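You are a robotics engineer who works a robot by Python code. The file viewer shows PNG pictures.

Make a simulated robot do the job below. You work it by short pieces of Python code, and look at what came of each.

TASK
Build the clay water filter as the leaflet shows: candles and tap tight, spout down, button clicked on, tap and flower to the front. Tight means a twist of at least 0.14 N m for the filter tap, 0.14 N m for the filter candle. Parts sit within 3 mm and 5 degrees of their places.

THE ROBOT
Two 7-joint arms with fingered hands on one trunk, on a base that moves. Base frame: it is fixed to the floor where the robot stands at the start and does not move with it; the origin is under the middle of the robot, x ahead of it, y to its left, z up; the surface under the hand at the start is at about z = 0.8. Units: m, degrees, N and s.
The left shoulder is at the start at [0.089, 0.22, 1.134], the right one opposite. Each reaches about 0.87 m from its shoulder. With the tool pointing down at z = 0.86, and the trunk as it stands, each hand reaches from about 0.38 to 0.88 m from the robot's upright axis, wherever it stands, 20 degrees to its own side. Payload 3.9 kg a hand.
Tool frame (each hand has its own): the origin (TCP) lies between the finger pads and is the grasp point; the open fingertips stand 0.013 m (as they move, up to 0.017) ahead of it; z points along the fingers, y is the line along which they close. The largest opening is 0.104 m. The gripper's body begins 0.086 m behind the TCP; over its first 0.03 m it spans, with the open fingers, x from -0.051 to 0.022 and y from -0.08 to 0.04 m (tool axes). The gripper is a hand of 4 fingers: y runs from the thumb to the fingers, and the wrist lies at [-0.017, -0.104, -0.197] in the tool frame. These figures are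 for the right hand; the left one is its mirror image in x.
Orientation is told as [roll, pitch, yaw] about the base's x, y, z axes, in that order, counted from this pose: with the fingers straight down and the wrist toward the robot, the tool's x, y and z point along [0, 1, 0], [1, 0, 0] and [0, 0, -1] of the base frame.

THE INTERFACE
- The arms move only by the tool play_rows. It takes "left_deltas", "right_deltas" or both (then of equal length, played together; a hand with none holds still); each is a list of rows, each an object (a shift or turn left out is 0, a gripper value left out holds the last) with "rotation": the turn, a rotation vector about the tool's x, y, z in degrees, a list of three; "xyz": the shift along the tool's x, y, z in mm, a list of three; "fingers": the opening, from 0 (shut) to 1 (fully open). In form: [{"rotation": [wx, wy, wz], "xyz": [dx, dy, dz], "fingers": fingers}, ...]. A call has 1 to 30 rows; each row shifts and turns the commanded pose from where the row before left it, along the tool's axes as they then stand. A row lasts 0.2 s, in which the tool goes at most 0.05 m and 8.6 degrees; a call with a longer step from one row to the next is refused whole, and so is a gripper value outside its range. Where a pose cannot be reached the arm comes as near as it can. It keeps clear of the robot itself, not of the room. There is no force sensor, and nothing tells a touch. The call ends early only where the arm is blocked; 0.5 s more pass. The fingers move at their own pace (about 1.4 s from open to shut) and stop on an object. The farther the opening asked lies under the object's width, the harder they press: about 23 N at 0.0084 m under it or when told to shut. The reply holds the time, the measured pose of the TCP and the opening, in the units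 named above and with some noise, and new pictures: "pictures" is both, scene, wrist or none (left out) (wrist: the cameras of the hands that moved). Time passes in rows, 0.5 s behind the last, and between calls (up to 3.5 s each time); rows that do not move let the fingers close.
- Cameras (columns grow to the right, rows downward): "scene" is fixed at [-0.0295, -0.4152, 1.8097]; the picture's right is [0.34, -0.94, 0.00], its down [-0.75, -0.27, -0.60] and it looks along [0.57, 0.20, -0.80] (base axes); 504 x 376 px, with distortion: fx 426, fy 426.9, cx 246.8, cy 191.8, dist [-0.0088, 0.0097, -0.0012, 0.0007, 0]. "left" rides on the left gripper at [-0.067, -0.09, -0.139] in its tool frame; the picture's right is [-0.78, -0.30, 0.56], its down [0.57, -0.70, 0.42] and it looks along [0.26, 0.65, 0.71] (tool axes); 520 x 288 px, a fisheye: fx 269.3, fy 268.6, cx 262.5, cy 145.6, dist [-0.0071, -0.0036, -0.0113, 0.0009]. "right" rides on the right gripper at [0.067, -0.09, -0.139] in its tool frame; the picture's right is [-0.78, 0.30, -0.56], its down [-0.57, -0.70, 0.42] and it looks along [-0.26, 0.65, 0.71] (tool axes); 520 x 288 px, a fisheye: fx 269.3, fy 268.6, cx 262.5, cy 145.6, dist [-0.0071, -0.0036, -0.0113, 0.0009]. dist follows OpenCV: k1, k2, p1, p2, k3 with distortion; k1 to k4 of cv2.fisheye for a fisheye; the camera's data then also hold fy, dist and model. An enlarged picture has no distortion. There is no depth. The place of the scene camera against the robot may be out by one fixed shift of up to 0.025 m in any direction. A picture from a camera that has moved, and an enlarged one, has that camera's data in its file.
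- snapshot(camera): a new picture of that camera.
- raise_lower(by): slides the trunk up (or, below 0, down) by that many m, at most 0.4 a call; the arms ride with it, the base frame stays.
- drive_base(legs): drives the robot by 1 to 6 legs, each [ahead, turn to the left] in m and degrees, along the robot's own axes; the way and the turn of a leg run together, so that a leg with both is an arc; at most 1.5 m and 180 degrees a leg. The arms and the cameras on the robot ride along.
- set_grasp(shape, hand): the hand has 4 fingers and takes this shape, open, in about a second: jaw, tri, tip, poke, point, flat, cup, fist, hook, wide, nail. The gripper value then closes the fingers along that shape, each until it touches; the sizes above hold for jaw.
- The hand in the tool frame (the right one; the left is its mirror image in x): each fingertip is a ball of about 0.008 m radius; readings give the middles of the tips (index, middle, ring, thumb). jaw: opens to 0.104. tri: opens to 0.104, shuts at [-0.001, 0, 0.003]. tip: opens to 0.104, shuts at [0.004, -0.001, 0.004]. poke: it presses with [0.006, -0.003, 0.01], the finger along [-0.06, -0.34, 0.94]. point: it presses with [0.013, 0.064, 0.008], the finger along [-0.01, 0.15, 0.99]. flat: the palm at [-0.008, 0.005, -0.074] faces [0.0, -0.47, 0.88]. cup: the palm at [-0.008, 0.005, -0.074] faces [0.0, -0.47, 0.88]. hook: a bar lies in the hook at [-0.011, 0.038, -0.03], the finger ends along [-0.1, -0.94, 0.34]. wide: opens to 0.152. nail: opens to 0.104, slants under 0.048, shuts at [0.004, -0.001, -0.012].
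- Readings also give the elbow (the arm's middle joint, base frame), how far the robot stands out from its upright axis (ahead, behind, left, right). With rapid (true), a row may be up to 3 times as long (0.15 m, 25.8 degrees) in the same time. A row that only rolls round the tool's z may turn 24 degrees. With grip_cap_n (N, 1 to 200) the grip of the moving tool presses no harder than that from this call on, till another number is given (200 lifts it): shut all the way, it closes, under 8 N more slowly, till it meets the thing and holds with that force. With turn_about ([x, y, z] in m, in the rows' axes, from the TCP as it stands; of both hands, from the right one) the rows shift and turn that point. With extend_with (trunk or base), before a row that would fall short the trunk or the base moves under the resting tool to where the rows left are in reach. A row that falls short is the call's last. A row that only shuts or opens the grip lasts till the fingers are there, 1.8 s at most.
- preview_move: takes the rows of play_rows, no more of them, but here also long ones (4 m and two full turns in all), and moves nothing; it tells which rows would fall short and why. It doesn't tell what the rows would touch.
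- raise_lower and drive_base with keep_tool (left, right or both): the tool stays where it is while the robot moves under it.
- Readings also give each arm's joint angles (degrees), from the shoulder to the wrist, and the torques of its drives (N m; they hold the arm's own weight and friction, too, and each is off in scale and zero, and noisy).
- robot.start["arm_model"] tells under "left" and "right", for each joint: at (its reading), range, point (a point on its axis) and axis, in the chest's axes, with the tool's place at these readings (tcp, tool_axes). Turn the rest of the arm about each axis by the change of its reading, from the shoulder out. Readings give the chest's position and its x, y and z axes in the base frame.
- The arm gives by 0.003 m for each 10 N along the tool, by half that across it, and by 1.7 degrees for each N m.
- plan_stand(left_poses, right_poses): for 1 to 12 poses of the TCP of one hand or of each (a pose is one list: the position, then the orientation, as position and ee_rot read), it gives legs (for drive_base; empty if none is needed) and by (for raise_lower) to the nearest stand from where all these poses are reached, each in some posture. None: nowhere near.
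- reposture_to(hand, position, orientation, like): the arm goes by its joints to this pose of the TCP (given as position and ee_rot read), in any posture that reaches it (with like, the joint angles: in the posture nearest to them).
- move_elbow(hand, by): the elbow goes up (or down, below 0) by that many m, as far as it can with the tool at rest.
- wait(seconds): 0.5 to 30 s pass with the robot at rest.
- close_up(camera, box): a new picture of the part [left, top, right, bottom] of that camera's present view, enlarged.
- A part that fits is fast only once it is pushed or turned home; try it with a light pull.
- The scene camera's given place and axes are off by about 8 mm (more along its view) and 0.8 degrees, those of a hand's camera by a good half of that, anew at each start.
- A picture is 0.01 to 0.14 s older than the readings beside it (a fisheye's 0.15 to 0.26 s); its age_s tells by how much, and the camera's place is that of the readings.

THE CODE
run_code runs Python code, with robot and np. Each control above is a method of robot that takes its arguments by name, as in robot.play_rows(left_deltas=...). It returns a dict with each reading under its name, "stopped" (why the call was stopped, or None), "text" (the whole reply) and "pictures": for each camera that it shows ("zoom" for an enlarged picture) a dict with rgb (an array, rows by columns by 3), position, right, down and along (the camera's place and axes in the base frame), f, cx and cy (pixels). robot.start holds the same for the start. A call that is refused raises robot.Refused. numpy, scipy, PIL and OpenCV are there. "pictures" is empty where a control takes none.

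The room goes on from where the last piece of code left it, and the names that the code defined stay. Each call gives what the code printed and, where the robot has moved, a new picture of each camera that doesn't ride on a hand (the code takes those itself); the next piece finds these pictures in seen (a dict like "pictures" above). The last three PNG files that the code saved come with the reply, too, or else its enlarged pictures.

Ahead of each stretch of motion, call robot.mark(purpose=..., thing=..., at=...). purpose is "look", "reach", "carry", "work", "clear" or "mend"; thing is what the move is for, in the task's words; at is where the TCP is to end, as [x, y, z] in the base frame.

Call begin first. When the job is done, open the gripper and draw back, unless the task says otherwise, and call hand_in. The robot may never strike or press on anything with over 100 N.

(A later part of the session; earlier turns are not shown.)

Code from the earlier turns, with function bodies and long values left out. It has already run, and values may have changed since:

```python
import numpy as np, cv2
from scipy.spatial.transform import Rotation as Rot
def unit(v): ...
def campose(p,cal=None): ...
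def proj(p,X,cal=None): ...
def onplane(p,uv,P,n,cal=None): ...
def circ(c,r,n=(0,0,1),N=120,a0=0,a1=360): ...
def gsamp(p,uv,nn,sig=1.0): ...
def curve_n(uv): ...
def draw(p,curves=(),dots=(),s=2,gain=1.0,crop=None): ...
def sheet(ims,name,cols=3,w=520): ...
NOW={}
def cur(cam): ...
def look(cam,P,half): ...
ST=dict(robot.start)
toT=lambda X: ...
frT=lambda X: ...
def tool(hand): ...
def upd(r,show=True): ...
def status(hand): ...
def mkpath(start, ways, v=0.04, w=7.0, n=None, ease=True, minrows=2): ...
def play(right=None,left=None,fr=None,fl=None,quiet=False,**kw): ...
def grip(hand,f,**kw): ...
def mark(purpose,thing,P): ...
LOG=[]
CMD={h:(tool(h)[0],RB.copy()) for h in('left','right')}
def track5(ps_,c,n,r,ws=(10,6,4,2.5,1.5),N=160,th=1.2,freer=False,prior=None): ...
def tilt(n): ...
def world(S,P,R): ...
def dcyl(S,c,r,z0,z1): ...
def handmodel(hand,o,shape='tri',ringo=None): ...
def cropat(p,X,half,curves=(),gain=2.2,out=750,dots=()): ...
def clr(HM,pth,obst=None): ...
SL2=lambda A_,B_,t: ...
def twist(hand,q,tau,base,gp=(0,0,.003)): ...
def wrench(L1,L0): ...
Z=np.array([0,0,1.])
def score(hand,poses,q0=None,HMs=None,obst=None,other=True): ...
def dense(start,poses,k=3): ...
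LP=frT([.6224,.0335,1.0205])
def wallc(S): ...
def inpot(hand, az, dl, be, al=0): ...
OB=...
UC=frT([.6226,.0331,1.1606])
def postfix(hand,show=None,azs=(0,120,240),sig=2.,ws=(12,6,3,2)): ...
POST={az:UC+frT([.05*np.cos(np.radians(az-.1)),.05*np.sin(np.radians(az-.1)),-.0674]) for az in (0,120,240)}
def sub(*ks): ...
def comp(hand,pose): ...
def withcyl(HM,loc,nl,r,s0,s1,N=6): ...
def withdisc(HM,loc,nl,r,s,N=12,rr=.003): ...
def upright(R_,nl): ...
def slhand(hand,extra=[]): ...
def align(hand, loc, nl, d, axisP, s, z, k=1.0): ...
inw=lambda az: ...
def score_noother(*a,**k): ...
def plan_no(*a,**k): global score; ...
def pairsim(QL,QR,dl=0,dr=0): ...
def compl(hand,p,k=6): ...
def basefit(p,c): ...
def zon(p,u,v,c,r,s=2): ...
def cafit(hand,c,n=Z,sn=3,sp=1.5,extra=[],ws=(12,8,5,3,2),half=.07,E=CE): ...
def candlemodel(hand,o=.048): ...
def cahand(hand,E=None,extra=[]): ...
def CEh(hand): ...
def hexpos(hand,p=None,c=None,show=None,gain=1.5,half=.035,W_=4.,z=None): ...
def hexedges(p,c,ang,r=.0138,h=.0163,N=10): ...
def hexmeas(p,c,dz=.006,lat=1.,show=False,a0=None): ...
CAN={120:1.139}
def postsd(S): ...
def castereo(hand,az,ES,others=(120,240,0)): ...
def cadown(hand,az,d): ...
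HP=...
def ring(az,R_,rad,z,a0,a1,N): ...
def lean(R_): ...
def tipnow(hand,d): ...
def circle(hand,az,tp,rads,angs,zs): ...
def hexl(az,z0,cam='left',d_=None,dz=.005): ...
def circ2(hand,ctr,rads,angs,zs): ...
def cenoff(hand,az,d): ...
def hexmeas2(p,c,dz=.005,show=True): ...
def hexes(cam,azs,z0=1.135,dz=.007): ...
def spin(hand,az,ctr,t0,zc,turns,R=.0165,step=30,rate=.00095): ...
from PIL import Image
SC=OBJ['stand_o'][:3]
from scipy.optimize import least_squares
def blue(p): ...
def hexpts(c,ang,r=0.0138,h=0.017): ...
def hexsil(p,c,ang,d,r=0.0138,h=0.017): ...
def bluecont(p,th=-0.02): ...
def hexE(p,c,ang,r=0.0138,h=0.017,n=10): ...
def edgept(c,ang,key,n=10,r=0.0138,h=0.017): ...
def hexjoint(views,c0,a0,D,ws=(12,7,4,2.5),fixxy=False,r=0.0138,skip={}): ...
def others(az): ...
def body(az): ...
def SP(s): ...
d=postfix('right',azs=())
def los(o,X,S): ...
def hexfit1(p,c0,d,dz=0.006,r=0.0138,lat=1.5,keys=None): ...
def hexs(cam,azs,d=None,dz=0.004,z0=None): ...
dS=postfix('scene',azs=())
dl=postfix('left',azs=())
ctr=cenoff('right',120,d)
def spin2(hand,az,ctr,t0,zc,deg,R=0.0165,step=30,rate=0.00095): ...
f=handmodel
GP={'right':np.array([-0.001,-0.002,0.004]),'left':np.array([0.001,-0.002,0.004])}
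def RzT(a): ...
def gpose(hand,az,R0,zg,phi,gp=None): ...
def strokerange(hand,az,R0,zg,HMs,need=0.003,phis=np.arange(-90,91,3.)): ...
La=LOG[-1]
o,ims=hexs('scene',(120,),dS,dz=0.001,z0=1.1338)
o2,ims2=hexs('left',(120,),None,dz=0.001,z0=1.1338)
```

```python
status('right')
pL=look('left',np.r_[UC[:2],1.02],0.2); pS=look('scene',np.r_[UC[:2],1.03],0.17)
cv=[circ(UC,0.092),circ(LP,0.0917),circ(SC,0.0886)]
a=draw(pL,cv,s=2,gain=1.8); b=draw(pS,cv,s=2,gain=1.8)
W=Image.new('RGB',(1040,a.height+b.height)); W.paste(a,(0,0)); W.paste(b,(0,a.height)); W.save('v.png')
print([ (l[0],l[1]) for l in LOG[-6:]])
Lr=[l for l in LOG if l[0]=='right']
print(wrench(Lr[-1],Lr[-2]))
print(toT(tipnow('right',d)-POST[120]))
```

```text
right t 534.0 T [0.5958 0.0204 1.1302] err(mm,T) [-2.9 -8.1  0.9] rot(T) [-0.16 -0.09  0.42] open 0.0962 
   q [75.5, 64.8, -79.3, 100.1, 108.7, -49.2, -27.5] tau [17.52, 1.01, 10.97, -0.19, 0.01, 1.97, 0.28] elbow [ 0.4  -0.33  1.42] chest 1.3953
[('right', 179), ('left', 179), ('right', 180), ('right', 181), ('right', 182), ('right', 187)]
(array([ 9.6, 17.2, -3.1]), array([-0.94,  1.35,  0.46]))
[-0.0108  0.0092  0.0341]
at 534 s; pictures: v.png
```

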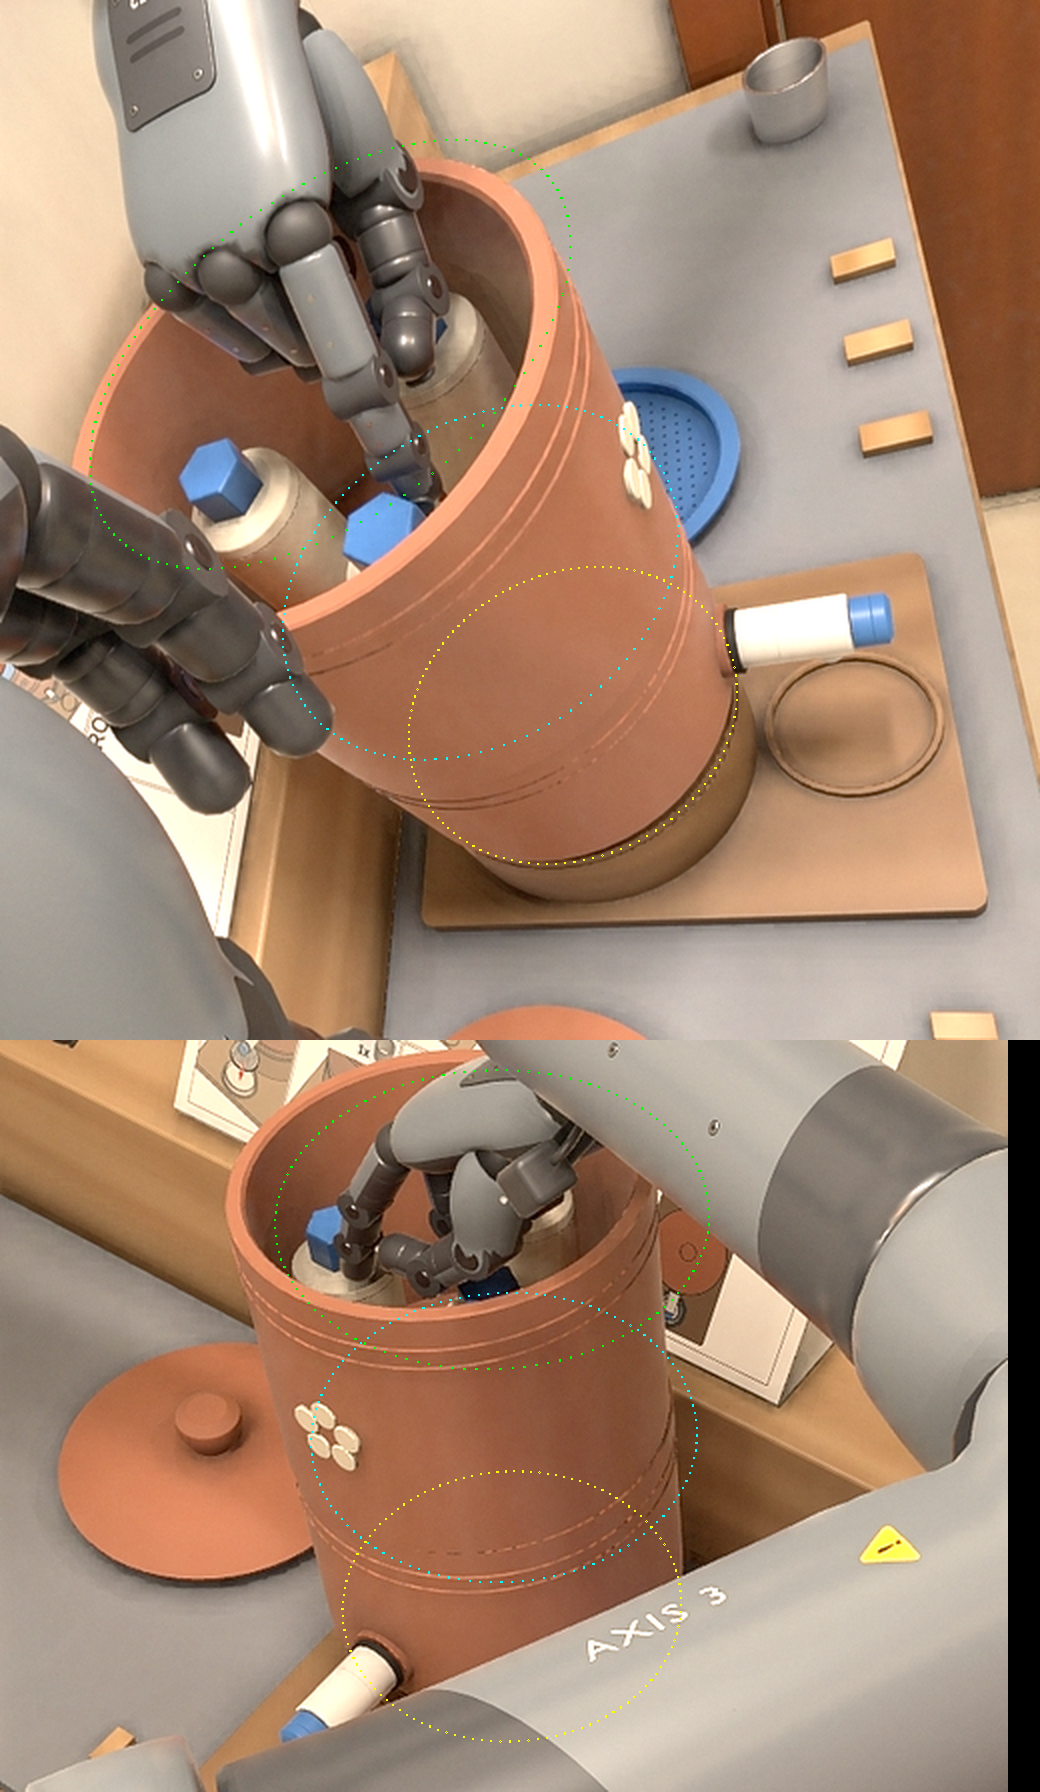

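```python
pL2=look('left',UC+frT([0,0.022,0.005]),0.12); pS2=look('scene',UC+frT([0,0.022,0.005]),0.12)
c0=UC+frT([0.002,0.023,0.005]); n0=unit(frT([0.007,0.083,1]))
r=track5([pL2,pS2],c0,n0,0.092,ws=(14,10,6,4,2.5,1.5))
print(toT(r[0]-UC) if isinstance(r,tuple) else r, tilt(r[1]))
c1,n1=r[0],r[1]
ims=[draw(p,[circ(c1,0.092,n1),circ(c1,0.0836,n1)],s=2,gain=1.8) for p in (pL2,pS2)]
sheet(ims,'v.png',cols=2,w=600)
```

```text
[0.0033 0.0251 0.0049] [4.54 2.85]
at 534 s; pictures: v.png
```

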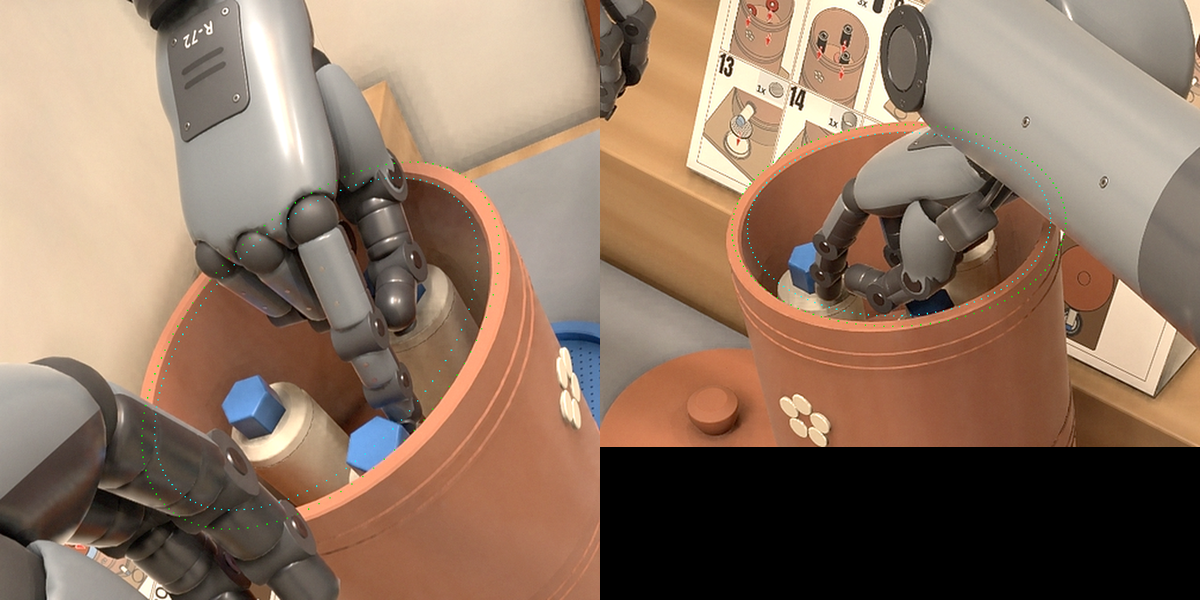

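```python
def rayof(p,u,v):
    o,R_=campose(p); X=onplane(p,np.array([[u,v]]),np.array([0,0,1.0]),Z)[0]; return o,unit(X-o)
def trirays(rs):
    A=sum(np.eye(3)-np.outer(v,v) for o,v in rs); b=sum((np.eye(3)-np.outer(v,v))@o for o,v in rs); X=np.linalg.solve(A,b)
    return X,[round(1e3*np.linalg.norm(np.cross(X-o,v)),1) for o,v in rs]
X,e=trirays([rayof(pL2,377*520/600,440*520/600),rayof(pS2,212*504/600,253*504/600)])
print(toT(X-POST[120]),X[2],e)
Vl=look('left',X,0.03); Vs=look('scene',X,0.03)
c,a_,m,ims=hexjoint([('left',Vl),('scene',Vs)],X,30,{'left':dl,'scene':dS})
print(toT(c-POST[120]),c[2],a_,m)
ims=[cropat(p,X,0.04) for p in (Vl,Vs)]+ims
sheet(ims,'v.png',cols=2,w=500)
```

```text
[-0.0007  0.0244  0.0447] 1.137932249524525 [np.float64(0.9), np.float64(0.9)]
[0.0007 0.025  0.0445] 1.137680625070241 32.03128024886927 0.7851787954370838
at 534 s; pictures: v.png
```

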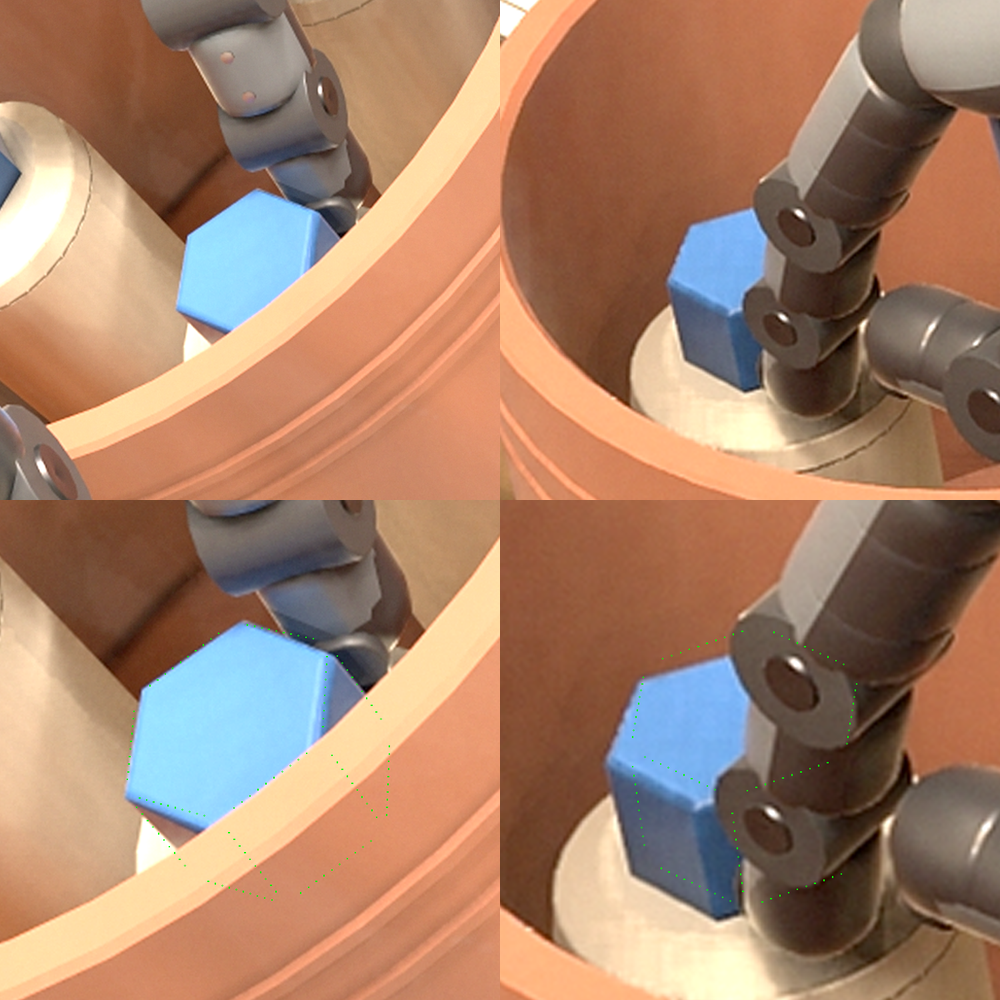

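```python
P0,R0=CMD['right']
tgt=np.r_[(ctr+frT([-0.012,-0.0185,0]))[:2],P0[2]]
print(toT(tgt-P0))
mark('mend','ease the leaning stack back upright',tgt)
s=np.linspace(0,1,15)[1:]; s=s*s*(3-2*s)*0.6+s*0.4
play(right=[(P0+(tgt-P0)*t,R0) for t in s])
NOW.clear()
pL=look('left',np.r_[UC[:2],1.02],0.2); pS=look('scene',np.r_[UC[:2],1.03],0.17)
a=draw(pL,cv,s=2,gain=1.8); b=draw(pS,cv,s=2,gain=1.8)
W=Image.new('RGB',(1040,a.height+b.height)); W.paste(a,(0,0)); W.paste(b,(0,a.height)); W.save('v.png')
postfix('scene',azs=()); postfix('left',azs=())
```

```text
[-0.0038 -0.0328  0.    ]
right t 537.7 T [ 0.5942 -0.0064  1.131 ] err(mm,T) [-0.7 -2.1  1.7] rot(T) [-0.27 -0.17  0.23] open 0.0001 
   q [73.7, 69.3, -78.1, 102.8, 109.9, -49.6, -29.9] tau [15.22, 5.73, 8.86, -1.34, -0.37, 0.46, 0.06] elbow [ 0.38 -0.35  1.42] chest 1.394
pot seen shifted by (T mm) [ 11.8   7.6 -11.6] [(88, 0.35)]
pot seen shifted by (T mm) [-2.2  3.9 -0.4] [(149, 0.07)]
at 538 s; pictures: scene, v.png
```

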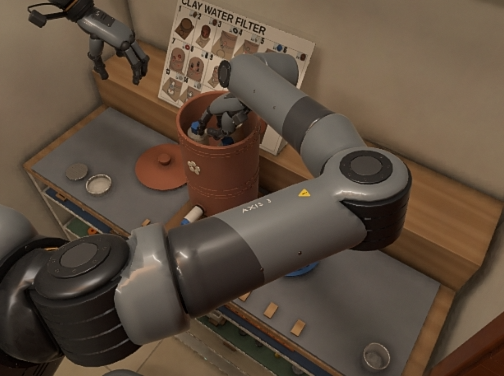

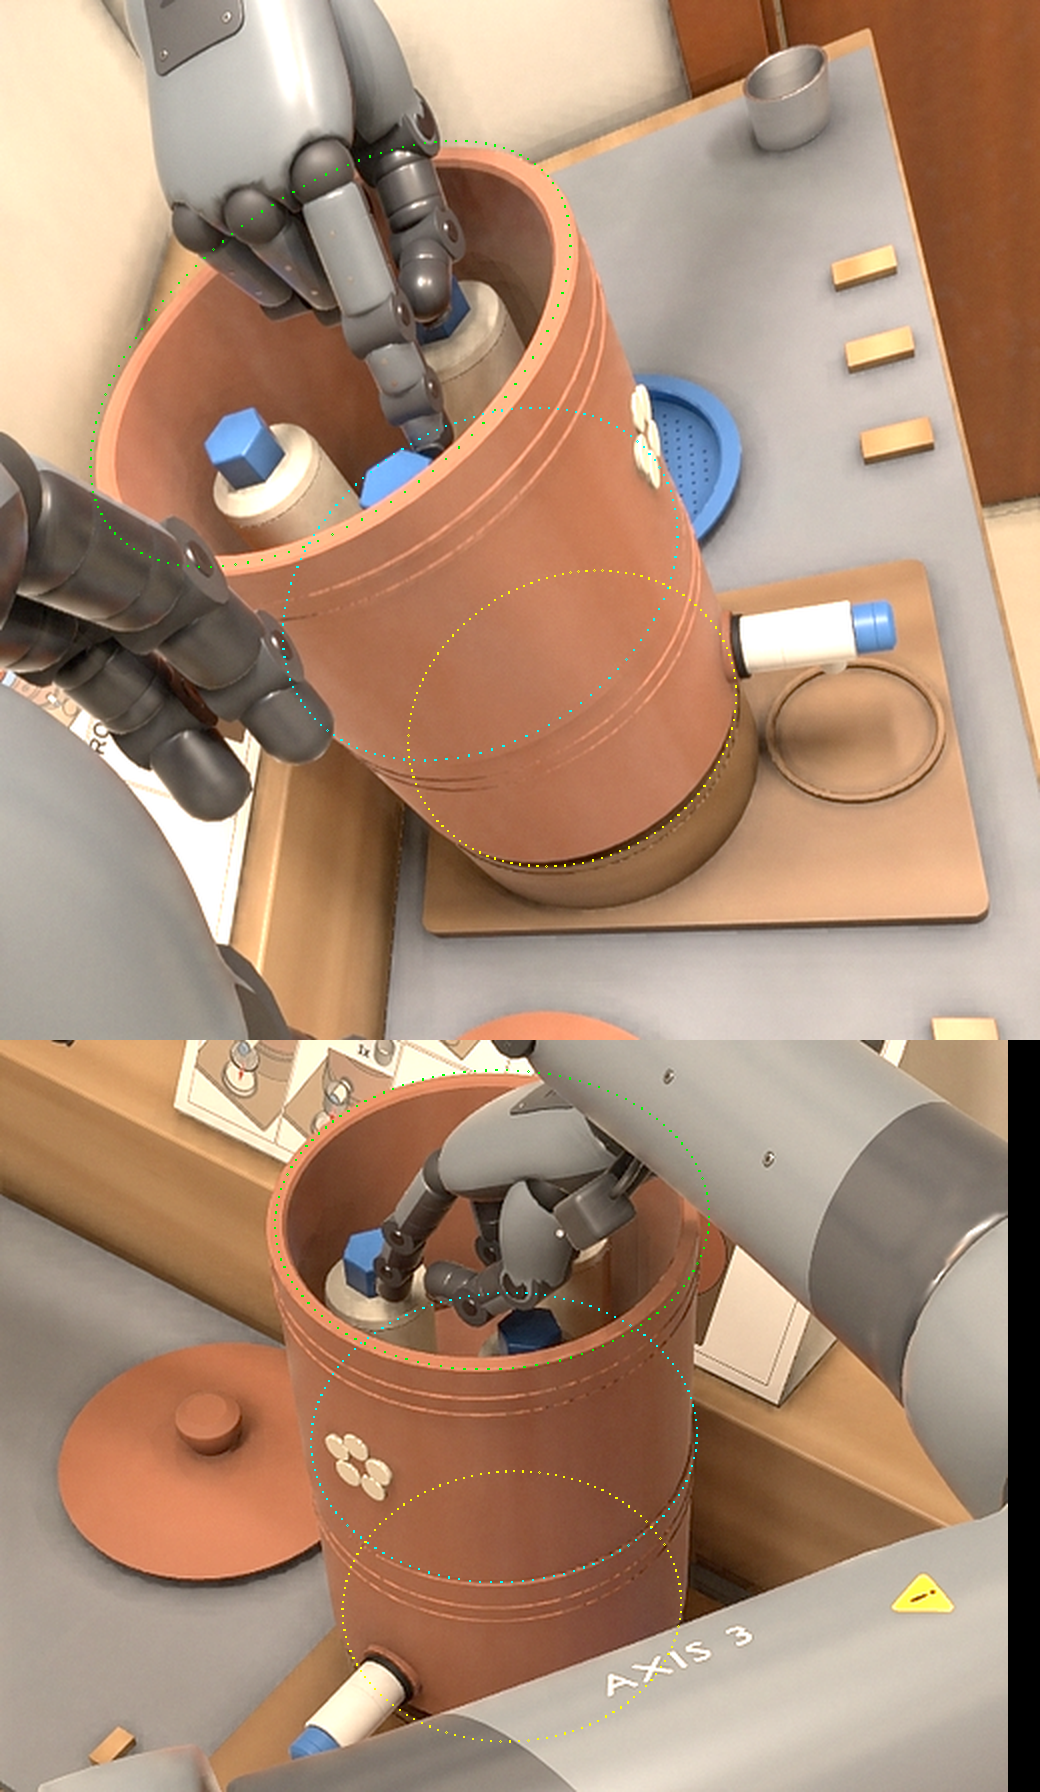

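```python
SH=frT([-0.002,0.004,0])
UC0=UC.copy(); POST0={k:v.copy() for k,v in POST.items()}
UC=UC0+SH
for k in POST: POST[k]=POST0[k]+SH
R0g=inpot('right',120,0,20,8)
hov=gpose('right',120,R0g,1.196,-5)
P0,R0=CMD['right']
w1=(P0+np.array([0,0,0.03])+frT([0,-0.001,0]),R0)
w2=(0.5*(w1[0]+hov[0])+np.array([0,0,0.015]),SL2(R0,hov[1],0.4))
pth=mkpath(CMD['right'],[w1,w2,hov],v=0.035,w=7)
print(len(pth),clr(HP,dense(CMD['right'],pth),sub('pots','posts')))
print(clr(handmodel('right',0.104),[hov],sub('pots','posts')))
dn=[gpose('right',120,R0g,z,-5) for z in (1.17,1.14,1.106)]+[gpose('right',120,R0g,1.106,f) for f in (-12,-20,-27)]
print(SP(score('right',pth+dn)))
print(clr(handmodel('right',0.056),dense(hov,dn),{'pots':OB['pots'],'oth':others(120)}))
```

```text
12 {'pots': (11.7, 0), 'posts': (-2.0, 0)}
{'pots': (18.4, 0)}
{'e': 0.0, 'm': 31.453, 'q6': 37.619, 'dq': 12.302, 'tot': 298.762, 'env': 0.181, 'torso': 0.2, 'oth': 0.115, 'd': 1, 'q': [69.613, 61.389, -85.335, 112.547, 46.949, -50.193, 100.099], 'n': 18}
{'pots': (3.8, 17), 'oth': (3.7, 8)}
at 538 s; pictures: none, as the robot has not moved
```

```python
hovc=comp('right',hov)
pth=mkpath(CMD['right'],[w1,w2,hovc],v=0.035,w=7)
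mark('reach','filter candle (left front), to tighten it',hovc[0])
play(right=pth,settle=0)
r=robot.set_grasp(shape='tri',hand='right'); upd(r)
NOW.clear()
pL=look('left',np.r_[UC[:2],1.02],0.2); pS=look('scene',np.r_[UC[:2],1.03],0.17); pR=cur('right')
sheet([draw(pL,s=2,gain=1.8),draw(pS,s=2,gain=1.8),draw(pR,s=2,gain=1.8)],'v.png',cols=2,w=700)
for c_ in ('scene','left','right'): postfix(c_,azs=())
```

```text
right t 540.5 T [0.5985 0.0829 1.1991] err(mm,T) [-1.  -2.8  0.8] rot(T) [-0.68 -0.12  0.03] open 0.0961 
   q [84.0, 66.3, -86.7, 111.2, 78.8, -43.4, 63.5] tau [15.42, 4.68, 9.26, -1.84, -0.95, 0.45, 0.11] elbow [ 0.39 -0.33  1.46] chest 1.4037
pot seen shifted by (T mm) [-0.9 -1.2 -0.5] [(112, 0.05)]
pot seen shifted by (T mm) [-0.4 -0.  -0.1] [(148, 0.06)]
pot seen shifted by (T mm) [-0.5 -2.2 -0.5] [(138, 0.14)]
at 548 s; pictures: scene, v.png
```

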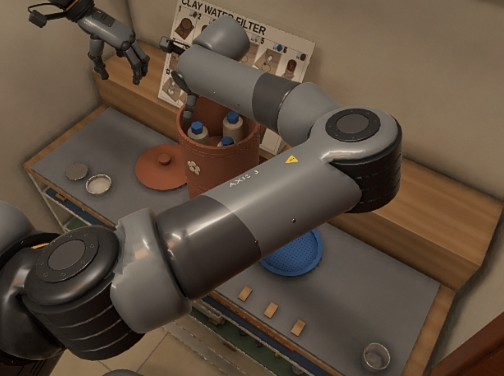

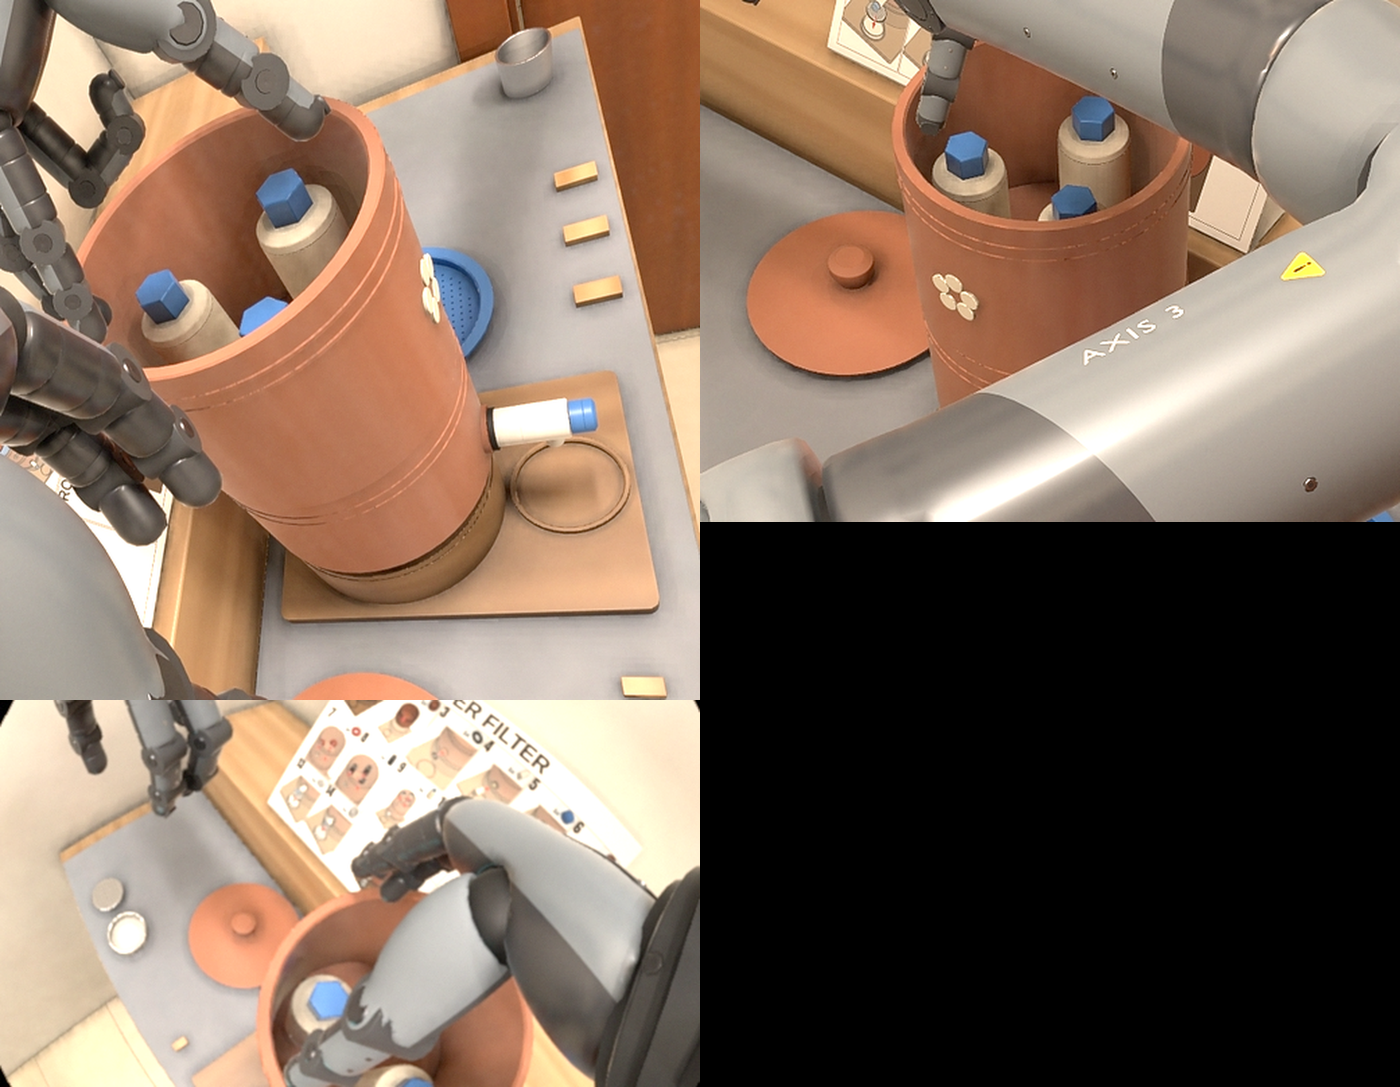

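```python
UC=UC+frT([-0.0007,-0.0011,0])
for k in POST: POST[k]=POST[k]+frT([-0.0007,-0.0011,0])
D={c_:postfix(c_,azs=()) for c_ in ('scene','left','right')}
IM=[]
for az,cams,z,a in ((0,('scene','left'),1.1334,0),(240,('scene','left'),1.1387,57),(120,('scene','right'),1.1342,32)):
    vs=[(c_,look(c_,np.r_[POST[az][:2],z-.008],0.03)) for c_ in cams]
    c,a_,m,ims=hexjoint(vs,np.r_[POST[az][:2],z],a,D,ws=(9,6,4,2.5))
    e=toT(c-UC); print(az,toT(c).round(4),'ang %.1f'%a_,'res',round(m,2),'r %.4f az %.1f'%(np.hypot(*e[:2]),np.degrees(np.arctan2(e[1],e[0]))%360)); IM+=ims
sheet(IM,'v.png',cols=3,w=400)
```

```text
pot seen shifted by (T mm) [ 0.1  0.2 -0.9] [(112, 0.06)]
pot seen shifted by (T mm) [ 0.3  1.1 -0. ] [(150, 0.06)]
pot seen shifted by (T mm) [ 0.1 -1.  -0.5] [(142, 0.14)]
0 [0.6695 0.0339 1.1334] ang -0.8 res 0.68 r 0.0496 az 357.6
240 [ 0.593  -0.0061  1.1388] ang 57.0 res 0.54 r 0.0500 az 237.5
120 [0.5963 0.0799 1.1343] ang 24.3 res 0.74 r 0.0498 az 118.3
at 558 s; pictures: v.png
```

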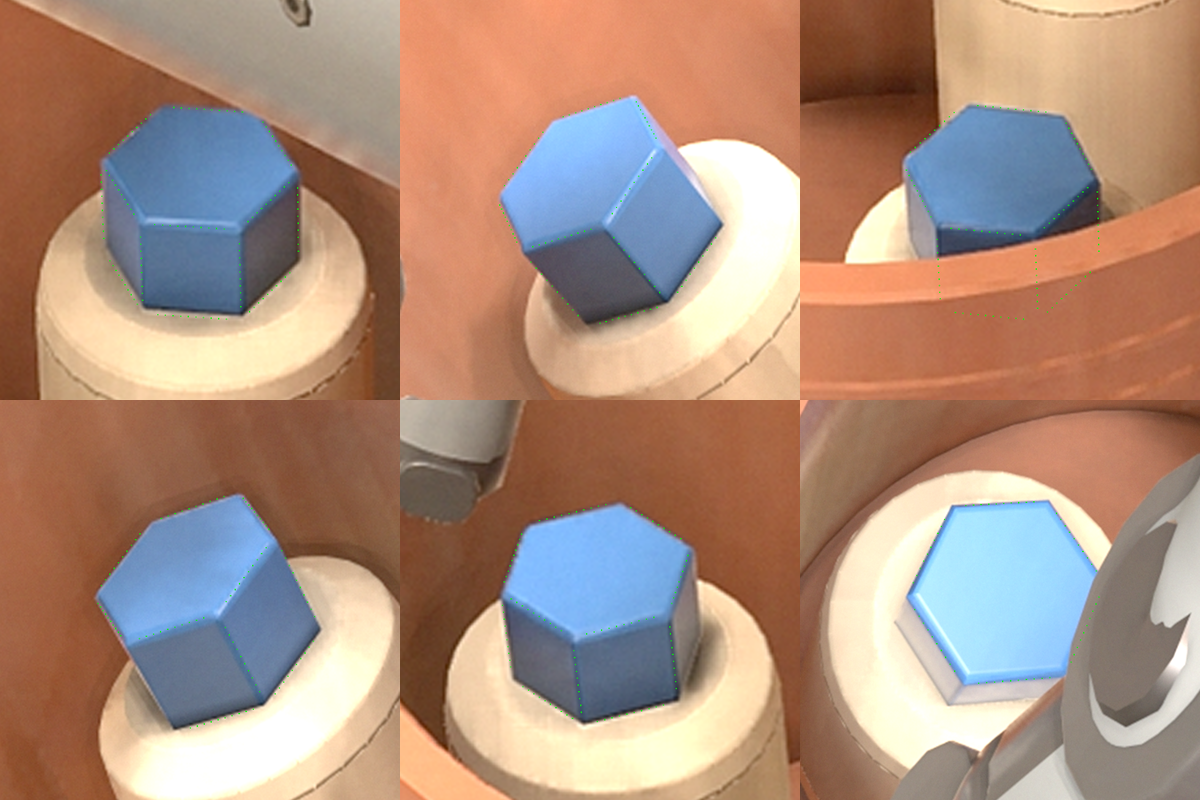

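```python
def setposts(yaw,r=0.0499):
    for az in (0,120,240): POST[az]=np.r_[(UC+frT([r*np.cos(np.radians(az+yaw)),r*np.sin(np.radians(az+yaw)),0]))[:2],1.0932]
setposts(-2.2); CAN.update({0:1.1334,120:1.1343,240:1.1388})
HMs=[handmodel('right',0.024),handmodel('right',0.034)]
for be in (20,24,28):
    print('be',be,[(al,tuple(map(float,strokerange('right',120,inpot('right',120,0,be,al),1.1275,HMs,phis=np.arange(-60,61,2.))[0]))) for al in (0,4,8)])
R0g=inpot('right',120,0,24,4)
cone=lambda S: min(dcyl(S,POST[120],0.024,1.03,CAN[120]-0.0195),dcyl(S,POST[120],0.0185,1.03,CAN[120]-0.018))
for zg in (1.127,1.128,1.129):
    P_,R_=gpose('right',120,R0g,zg,0); S=world(handmodel('right',0.024),P_,R_)
    print(zg,round(1e3*cone(S),1),[ (toT(s[:3]-np.r_[POST[120][:2],CAN[120]])*1e3).round(1).tolist() for s in S[np.argsort(S[:,2])[:3]]])
for ph in (8,-34):
    print(SP(score('right',mkpath(CMD['right'],[gpose('right',120,R0g,1.128,8),gpose('right',120,R0g,1.128,ph)]) if ph!=8 else mkpath(CMD['right'],[gpose('right',120,R0g,1.128,8)]))))
print(ST['right_fingertips'],ST['right_shape'])
```

```text
be 20 [(0, (40.0, -28.0, 12.0)), (4, (38.0, -32.0, 6.0)), (8, (40.0, -40.0, 0.0))]
be 24 [(0, (44.0, -30.0, 14.0)), (4, (44.0, -34.0, 10.0)), (8, (46.0, -42.0, 4.0))]
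be 28 [(0, (48.0, -30.0, 18.0)), (4, (48.0, -36.0, 12.0)), (8, (48.0, -42.0, 6.0))]
1.127 -1.3 [[23.3, 3.6, -12.8], [28.2, 4.1, -8.1], [-15.6, -8.8, -5.2]]
1.128 -0.3 [[23.3, 3.6, -11.8], [28.2, 4.1, -7.1], [-15.6, -8.8, -4.2]]
1.129 0.7 [[23.3, 3.6, -10.8], [28.2, 4.1, -6.1], [-15.6, -8.8, -3.2]]
{'e': 0.0, 'm': 33.944, 'q6': 31.196, 'dq': 8.341, 'tot': 61.026, 'env': 0.202, 'torso': 0.2, 'oth': 0.139, 'd': 1, 'q': [74.857, 63.641, -86.208, 104.903, 86.342, -31.196, 40.906], 'n': 4}
{'e': 0.0, 'm': 27.596, 'q6': 30.111, 'dq': 16.72, 'tot': 234.127, 'env': 0.192, 'torso': 0.2, 'oth': 0.117, 'd': 1, 'q': [64.462, 62.309, -81.65, 116.404, 35.349, -54.93, 113.259], 'n': 10}
[[0.0118, 0.0603, 0.0021], [-0.0111, 0.0557, 0.0041], [-0.03, -0.0074, -0.0556], [0.0012, -0.0571, 0.0014]] tri
at 558 s; pictures: none, as the robot has not moved
```

```python
R0g=inpot('right',120,0,22,0); PH0,PH1=11,-29
def fo(w): return w/0.104
a1=gpose('right',120,R0g,1.180,PH0-4); a2=gpose('right',120,R0g,1.149,PH0)
pth=mkpath(CMD['right'],[comp('right',a1),comp('right',a2)],n=9)
for i,p_ in enumerate(pth):
    w=max(0.036,0.104-0.0145*max(0,i-0.5)); print(i,round(p_[0][2],3),round(w,3),clr(handmodel('right',w),[p_],sub('pots','posts')),end='; ')
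mark('reach','filter candle (left front), hex head',a2[0])
play(right=pth,fr=fo(0.036))
def tipsW(hand,d=np.zeros(3)):
    P_,R_=tool(hand); return np.array([P_+R_@np.array(t)-d for t in ST[hand+'_fingertips']])
def gperr(hand,az,d):
    P_,R_=tool(hand); return P_+R_@GP[hand]-d-np.r_[POST[az][:2],0]
NOW.clear()
D={c_:postfix(c_,azs=()) for c_ in ('scene','left','right')}
print('grip centre - post',toT(gperr('right',120,D['right'])).round(4), ST['right_fingertips'])
ims=[]
for cam in ('scene','left','right'):
    T_=tipsW('right',D['right'])[[0,1,3]]+D[cam]; X=np.r_[POST[120][:2],1.14]
    p=look(cam,X,0.055); o_=campose(p)[0]
    ims.append(cropat(p,X,0.05,[circ(t,0.0075,unit(o_-t),N=30) for t in T_]))
sheet(ims,'v.png',cols=3,w=480)
```

```text
0 1.198 0.104 {'pots': (15.4, 0)}; 1 1.197 0.097 {'pots': (16.6, 0)}; 2 1.195 0.082 {'pots': (17.9, 0)}; 3 1.192 0.068 {'pots': (18.7, 0)}; 4 1.187 0.053 {'pots': (18.3, 0)}; 5 1.182 0.039 {'pots': (15.1, 0)}; 6 1.17 0.036 {'pots': (5.8, 0), 'posts': (24.6, 0)}; 7 1.158 0.036 {'pots': (2.0, 0), 'posts': (12.7, 0)}; 8 1.152 0.036 {'pots': (1.2, 0), 'posts': (7.1, 0)}; right t 560.7 T [0.5965 0.0825 1.1516] err(mm,T) [-3.  -2.6 -0. ] rot(T) [-0.14  0.03  0.23] open 0.0358 
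   q [76.4, 66.0, -86.8, 108.6, 81.7, -29.7, 43.2] tau [14.75, 5.73, 9.04, -1.03, -0.86, 0.69, 0.08] elbow [ 0.39 -0.34  1.43] chest 1.4037
pot seen shifted by (T mm) [-0.2 -0.1 -0.5] [(99, 0.06)]
pot seen shifted by (T mm) [ 0.2  0.9 -0.1] [(146, 0.08)]
pot seen shifted by (T mm) [-1.2 -1.2 -1.7] [(111, 0.12)]
grip centre - post [-0.0008  0.0026  1.1492] [[0.0094, 0.0255, 0.0043], [-0.0107, 0.0261, 0.0041], [-0.0303, -0.0075, -0.0542], [0.0002, -0.028, 0.0037]]
at 561 s; pictures: scene, v.png
```

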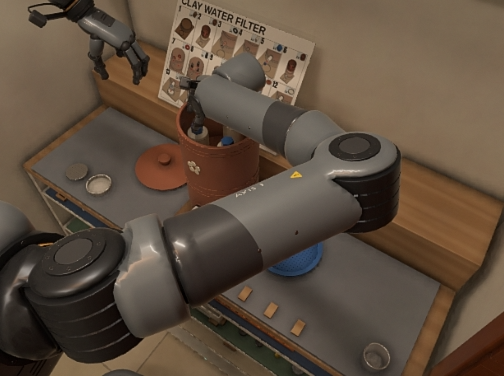

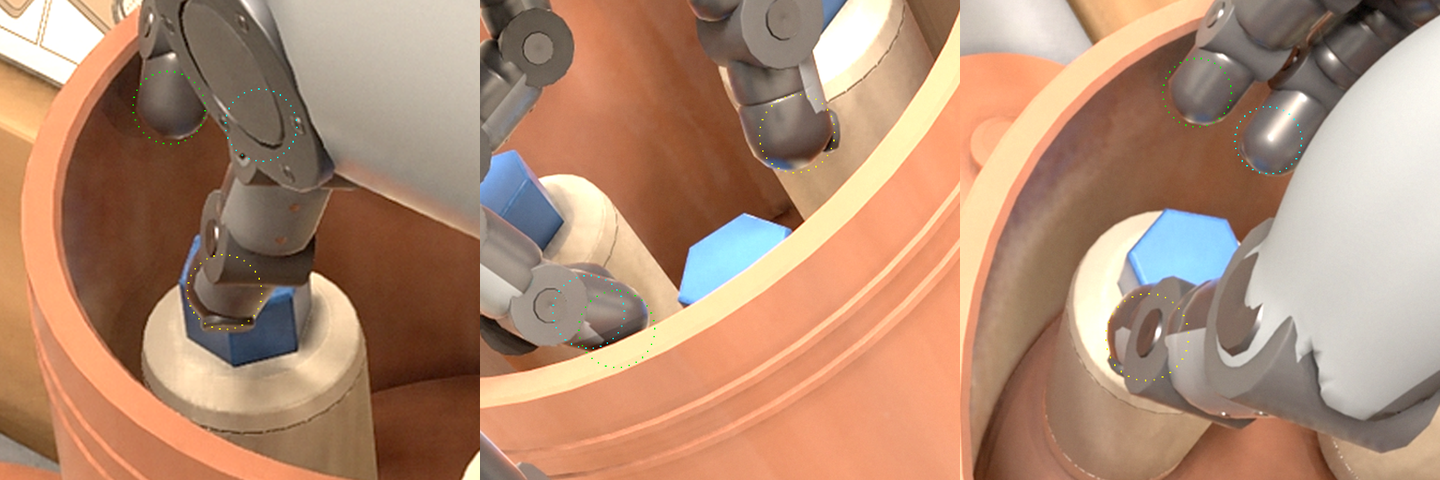

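```python
off=CMD['right'][0]-a2[0]-frT([-0.001,0.002,0.0005]); print(toT(off))
def G(ph,z=1.1285): P_,R_=gpose('right',120,R0g,z,ph); return (P_+off,R_)
play(right=mkpath(CMD['right'],[G(PH0,1.139),G(PH0)],n=4),settle=0,quiet=True)
print(toT(gperr('right',120,D['right'])).round(4))
L0=(np.array(ST['right_joint angles']),np.array(ST['right_joint torques']))
grip('right',0.0,grip_cap_n=12)
print(ST['right_fingertips'])
def TW(hand): status(hand); print('   twist',twist(hand,*LOG[-1][8:11]))
TW('right')
mark('work','filter candle (left front): screw it tight',G(PH1)[0])
play(right=[G(PH0+(PH1-PH0)*t) for t in (0.1,0.27,0.45,0.63,0.8,0.93,1.0)],quiet=True)
TW('right'); print(ST['right_fingertips'])
NOW.clear()
ims=[]
for cam in ('scene','left','right'):
    X=np.r_[POST[120][:2],1.13]; p=look(cam,X,0.05); ims.append(cropat(p,X,0.045))
sheet(ims,'v.png',cols=3,w=480)
postfix('scene',azs=())
```

```text
[ 0.002  0.002 -0.002]
[0.0025 0.     1.1295]
right t 563.2 T [0.5996 0.0801 1.1321] err(mm,T) [-0.9 -3.   1.5] rot(T) [-0.23  0.    0.22] open 0.0179 
   q [75.3, 64.8, -88.7, 107.2, 79.8, -27.3, 43.5] tau [14.43, 5.68, 8.91, -1.16, -0.89, 0.7, 0.13] elbow [ 0.39 -0.33  1.43] chest 1.4058
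   tips [[0.008, 0.0162, 0.0041], [-0.0111, 0.0143, 0.004], [-0.0303, -0.0075, -0.0542], [0.0008, -0.0209, 0.0026]]
[[0.008, 0.0162, 0.0041], [-0.0111, 0.0143, 0.004], [-0.0303, -0.0075, -0.0542], [0.0008, -0.0209, 0.0026]]
right t 563.2 T [0.5996 0.0801 1.1321] err(mm,T) [-0.9 -3.   1.5] rot(T) [-0.23  0.    0.22] open 0.0179 
   q [75.3, 64.8, -88.7, 107.2, 79.8, -27.3, 43.5] tau [14.43, 5.68, 8.91, -1.16, -0.89, 0.7, 0.13] elbow [ 0.39 -0.33  1.43] chest 1.4058
   twist [np.float64(0.14470838172341421), np.float64(0.0031070735214789613), array([-0.16, -0.22,  1.24]), np.float64(0.004)]
right t 565.1 T [0.5982 0.0772 1.1313] err(mm,T) [-2.4 -4.4  0.7] rot(T) [-0.39 -0.2  -0.  ] open 0.0173 
   q [63.9, 62.6, -81.4, 117.4, 31.8, -55.6, 110.2] tau [14.6, 5.37, 9.4, 0.66, -1.23, 0.37, 0.25] elbow [ 0.39 -0.34  1.37] chest 1.3988
   twist [np.float64(0.008285201230457562), np.float64(-0.1250645370312095), array([ 0.17, -0.11,  1.04]), np.float64(0.008)]
[[0.0083, 0.014, 0.0041], [-0.0105, 0.0124, 0.0019], [-0.0298, -0.0057, -0.0639], [-0.0012, -0.0211, 0.0017]]
pot seen shifted by (T mm) [-1.4 -0.8  0.8] [(93, 0.11)]
at 565 s; pictures: scene, v.png
```

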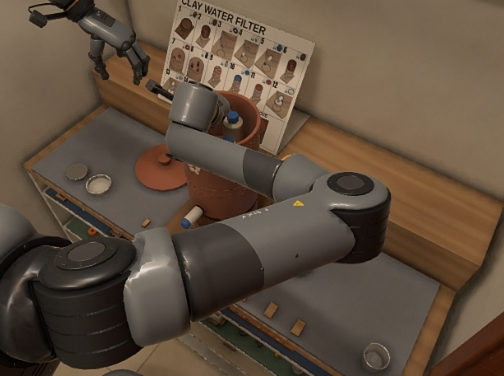

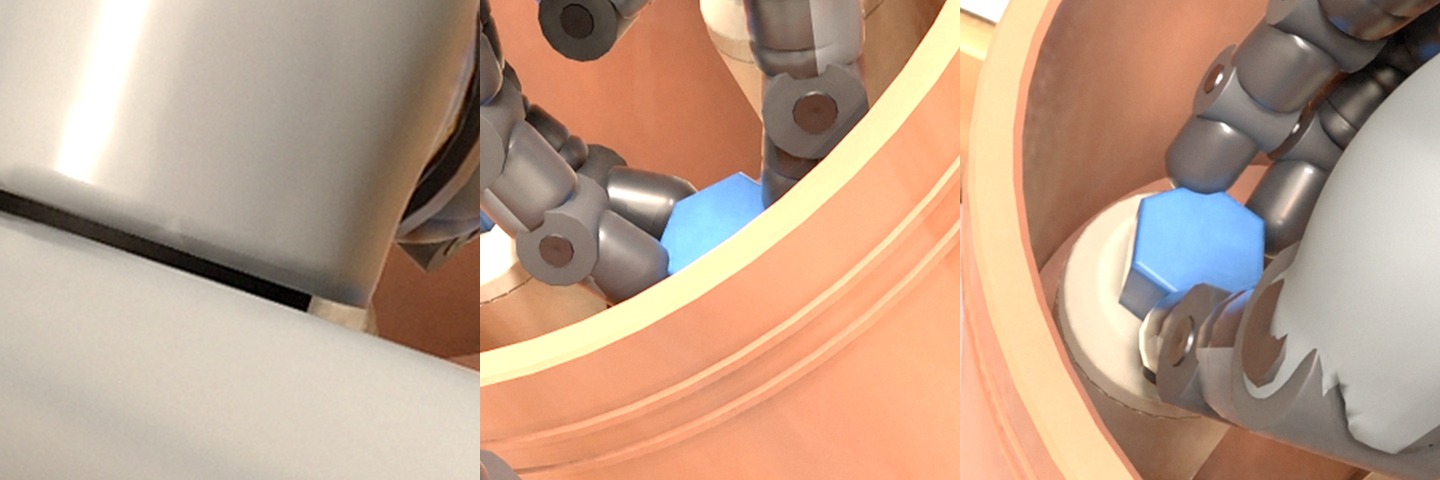

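```python
def hexang(cam,az,a0=None,z=None):
    d_=postfix(cam,azs=()); c0=np.r_[POST[az][:2],CAN[az] if z is None else z]
    p=look(cam,c0-[0,0,.005],0.03); best=None
    # coarse: angle and in-plane shift
    G_=[(x,y,a) for x in np.arange(-3,3.1,1.) for y in np.arange(-3,3.1,1.) for a in np.arange(0,60,5.)]
    def sc(g):
        c=c0+d_+np.r_[g[0],g[1],0]/1e3; U=[proj(p,edgept(c,g[2],('t',i),n=5)) for i in range(6)]
        return np.minimum(gsamp(p,np.vstack(U),np.vstack([curve_n(u) for u in U]),sig=2.0),3).mean()
    g=max(G_,key=sc)
    c,a_,m,ims=hexjoint([(cam,p)],c0+np.r_[g[0],g[1],0]/1e3,g[2],{cam:d_},ws=(6,4,2.5))
    print(cam,'hex',az,'ang %.1f'%(a_%60),'offset',(toT(c-c0)*1e3).round(1),'res',round(m,2))
    return a_%60,ims[0]
a_,im=hexang('right',120); im.save('v.png')
import dis,io,contextlib
s=io.StringIO()
with contextlib.redirect_stdout(s): dis.dis(twist)
print(' '.join(l[30:].split(None,2)[-1].strip() if len(l)>30 else '' for l in s.getvalue().splitlines())[:3500])
```

```text
pot seen shifted by (T mm) [-1.6  0.  -1.2] [(114, 0.05)]
right hex 120 ang 15.4 offset [-1.8 -0.1  1.6] res 0.32
0  + NULL) (hand, q) (base) 3 4 (p, R) (ps_, ax) (p, R) (np) + NULL|self) (gp) 1 (@) (+) (G)  (np) + NULL|self) (ax, G) (ps_) (-) 2 (Jf, ax) (R) (None) (None) 2 (2) 2  (@) (Jm)  0 (out)  0 5, 6)) 1 1  L2) (idx)  (np) (linalg) + NULL|self) (Jf, idx)  (T) 1 3 (u, s) (vt) (vt) (-1)  (c) (c) (c) (Jm, idx)  (@) (/) (c)  (np) + NULL|self) (ax, idx)  (p, R) (np) + NULL|self) 0 -0.05, -0.12)) 1 1 (@) (+) (ps_, idx)  (-) 2 (np) + NULL|self) 0 0, 9.81)) 1 1 (@) (gm)  (out) (c) (tau, idx)  (@) (c) (gm) (@) (np) + NULL|self) (c) (2) 2 + NULL) (s) (-1)  (3) 2 4 (+=) (out) L1)     (out)
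at 565 s; pictures: v.png
```

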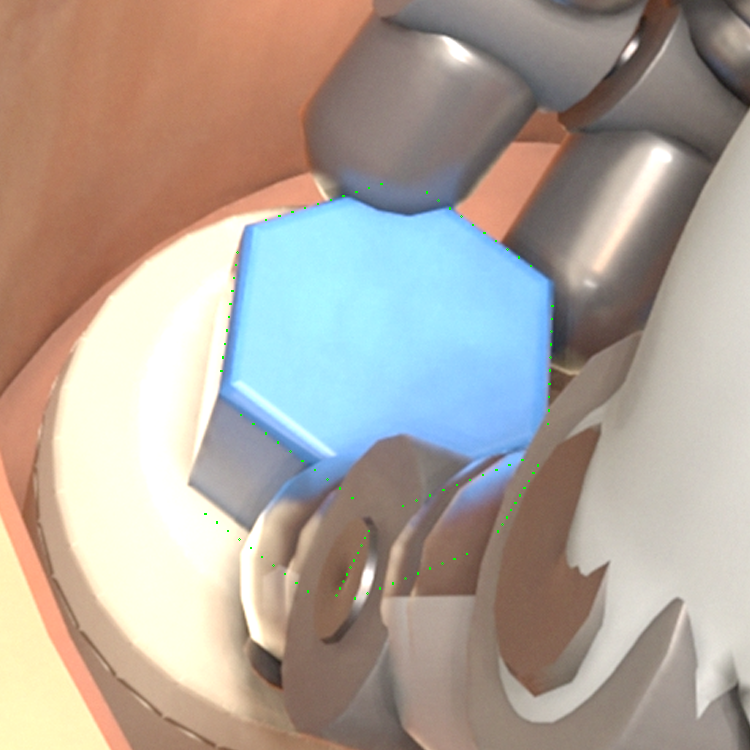

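```python
La=[l for l in LOG if l[0]=='right'][-1]
grip('right',fo(0.034))
Lb=[l for l in LOG if l[0]=='right'][-1]
print(twist('right',*La[8:11]),twist('right',*Lb[8:11])); print(wrench(La,Lb))
a_,im=hexang('right',120); im.save('v.png')
U=[l for l in LOG if l[0]=='right']
T_=np.array([twist('right',*l[8:11])[:2] for l in U]); A=np.c_[T_[:,1],np.ones(len(T_))]
x=least_squares(lambda x:A@x-T_[:,0],[1,0],loss='cauchy',f_scale=0.05).x; print(x,np.percentile(A@x-T_[:,0],[10,25,50,75,90]))
```

```text
right t 566.5 T [0.5991 0.0785 1.1317] err(mm,T) [-1.5 -3.1  1.1] rot(T) [-0.4  -0.24  0.03] open 0.0343 
   q [64.1, 62.4, -81.4, 117.3, 32.0, -55.6, 110.1] tau [13.58, 5.82, 8.76, 1.08, -1.26, 0.09, 0.03] elbow [ 0.39 -0.34  1.38] chest 1.3997
   tips [[0.0089, 0.0251, 0.0041], [-0.0109, 0.0242, 0.0037], [-0.0301, -0.007, -0.0562], [-0.0002, -0.0262, 0.0033]]
[np.float64(0.008285201230457562), np.float64(-0.1250645370312095), array([ 0.17, -0.11,  1.04]), np.float64(0.008)] [np.float64(-0.19274755015857714), np.float64(-0.12513510276769232), array([ 0.17, -0.12,  1.04]), np.float64(0.008)]
(array([2.7, 2.7, 0.3]), array([-0.11,  0.43, -0.05]))
pot seen shifted by (T mm) [-1.1 -0.9 -0.7] [(119, 0.09)]
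right hex 120 ang 14.4 offset [-1.5 -0.2  1.3] res 0.33
[1.5841 0.0479] [-0.1643 -0.0819 -0.0067  0.0333  0.0672]
at 567 s; pictures: scene, v.png
```

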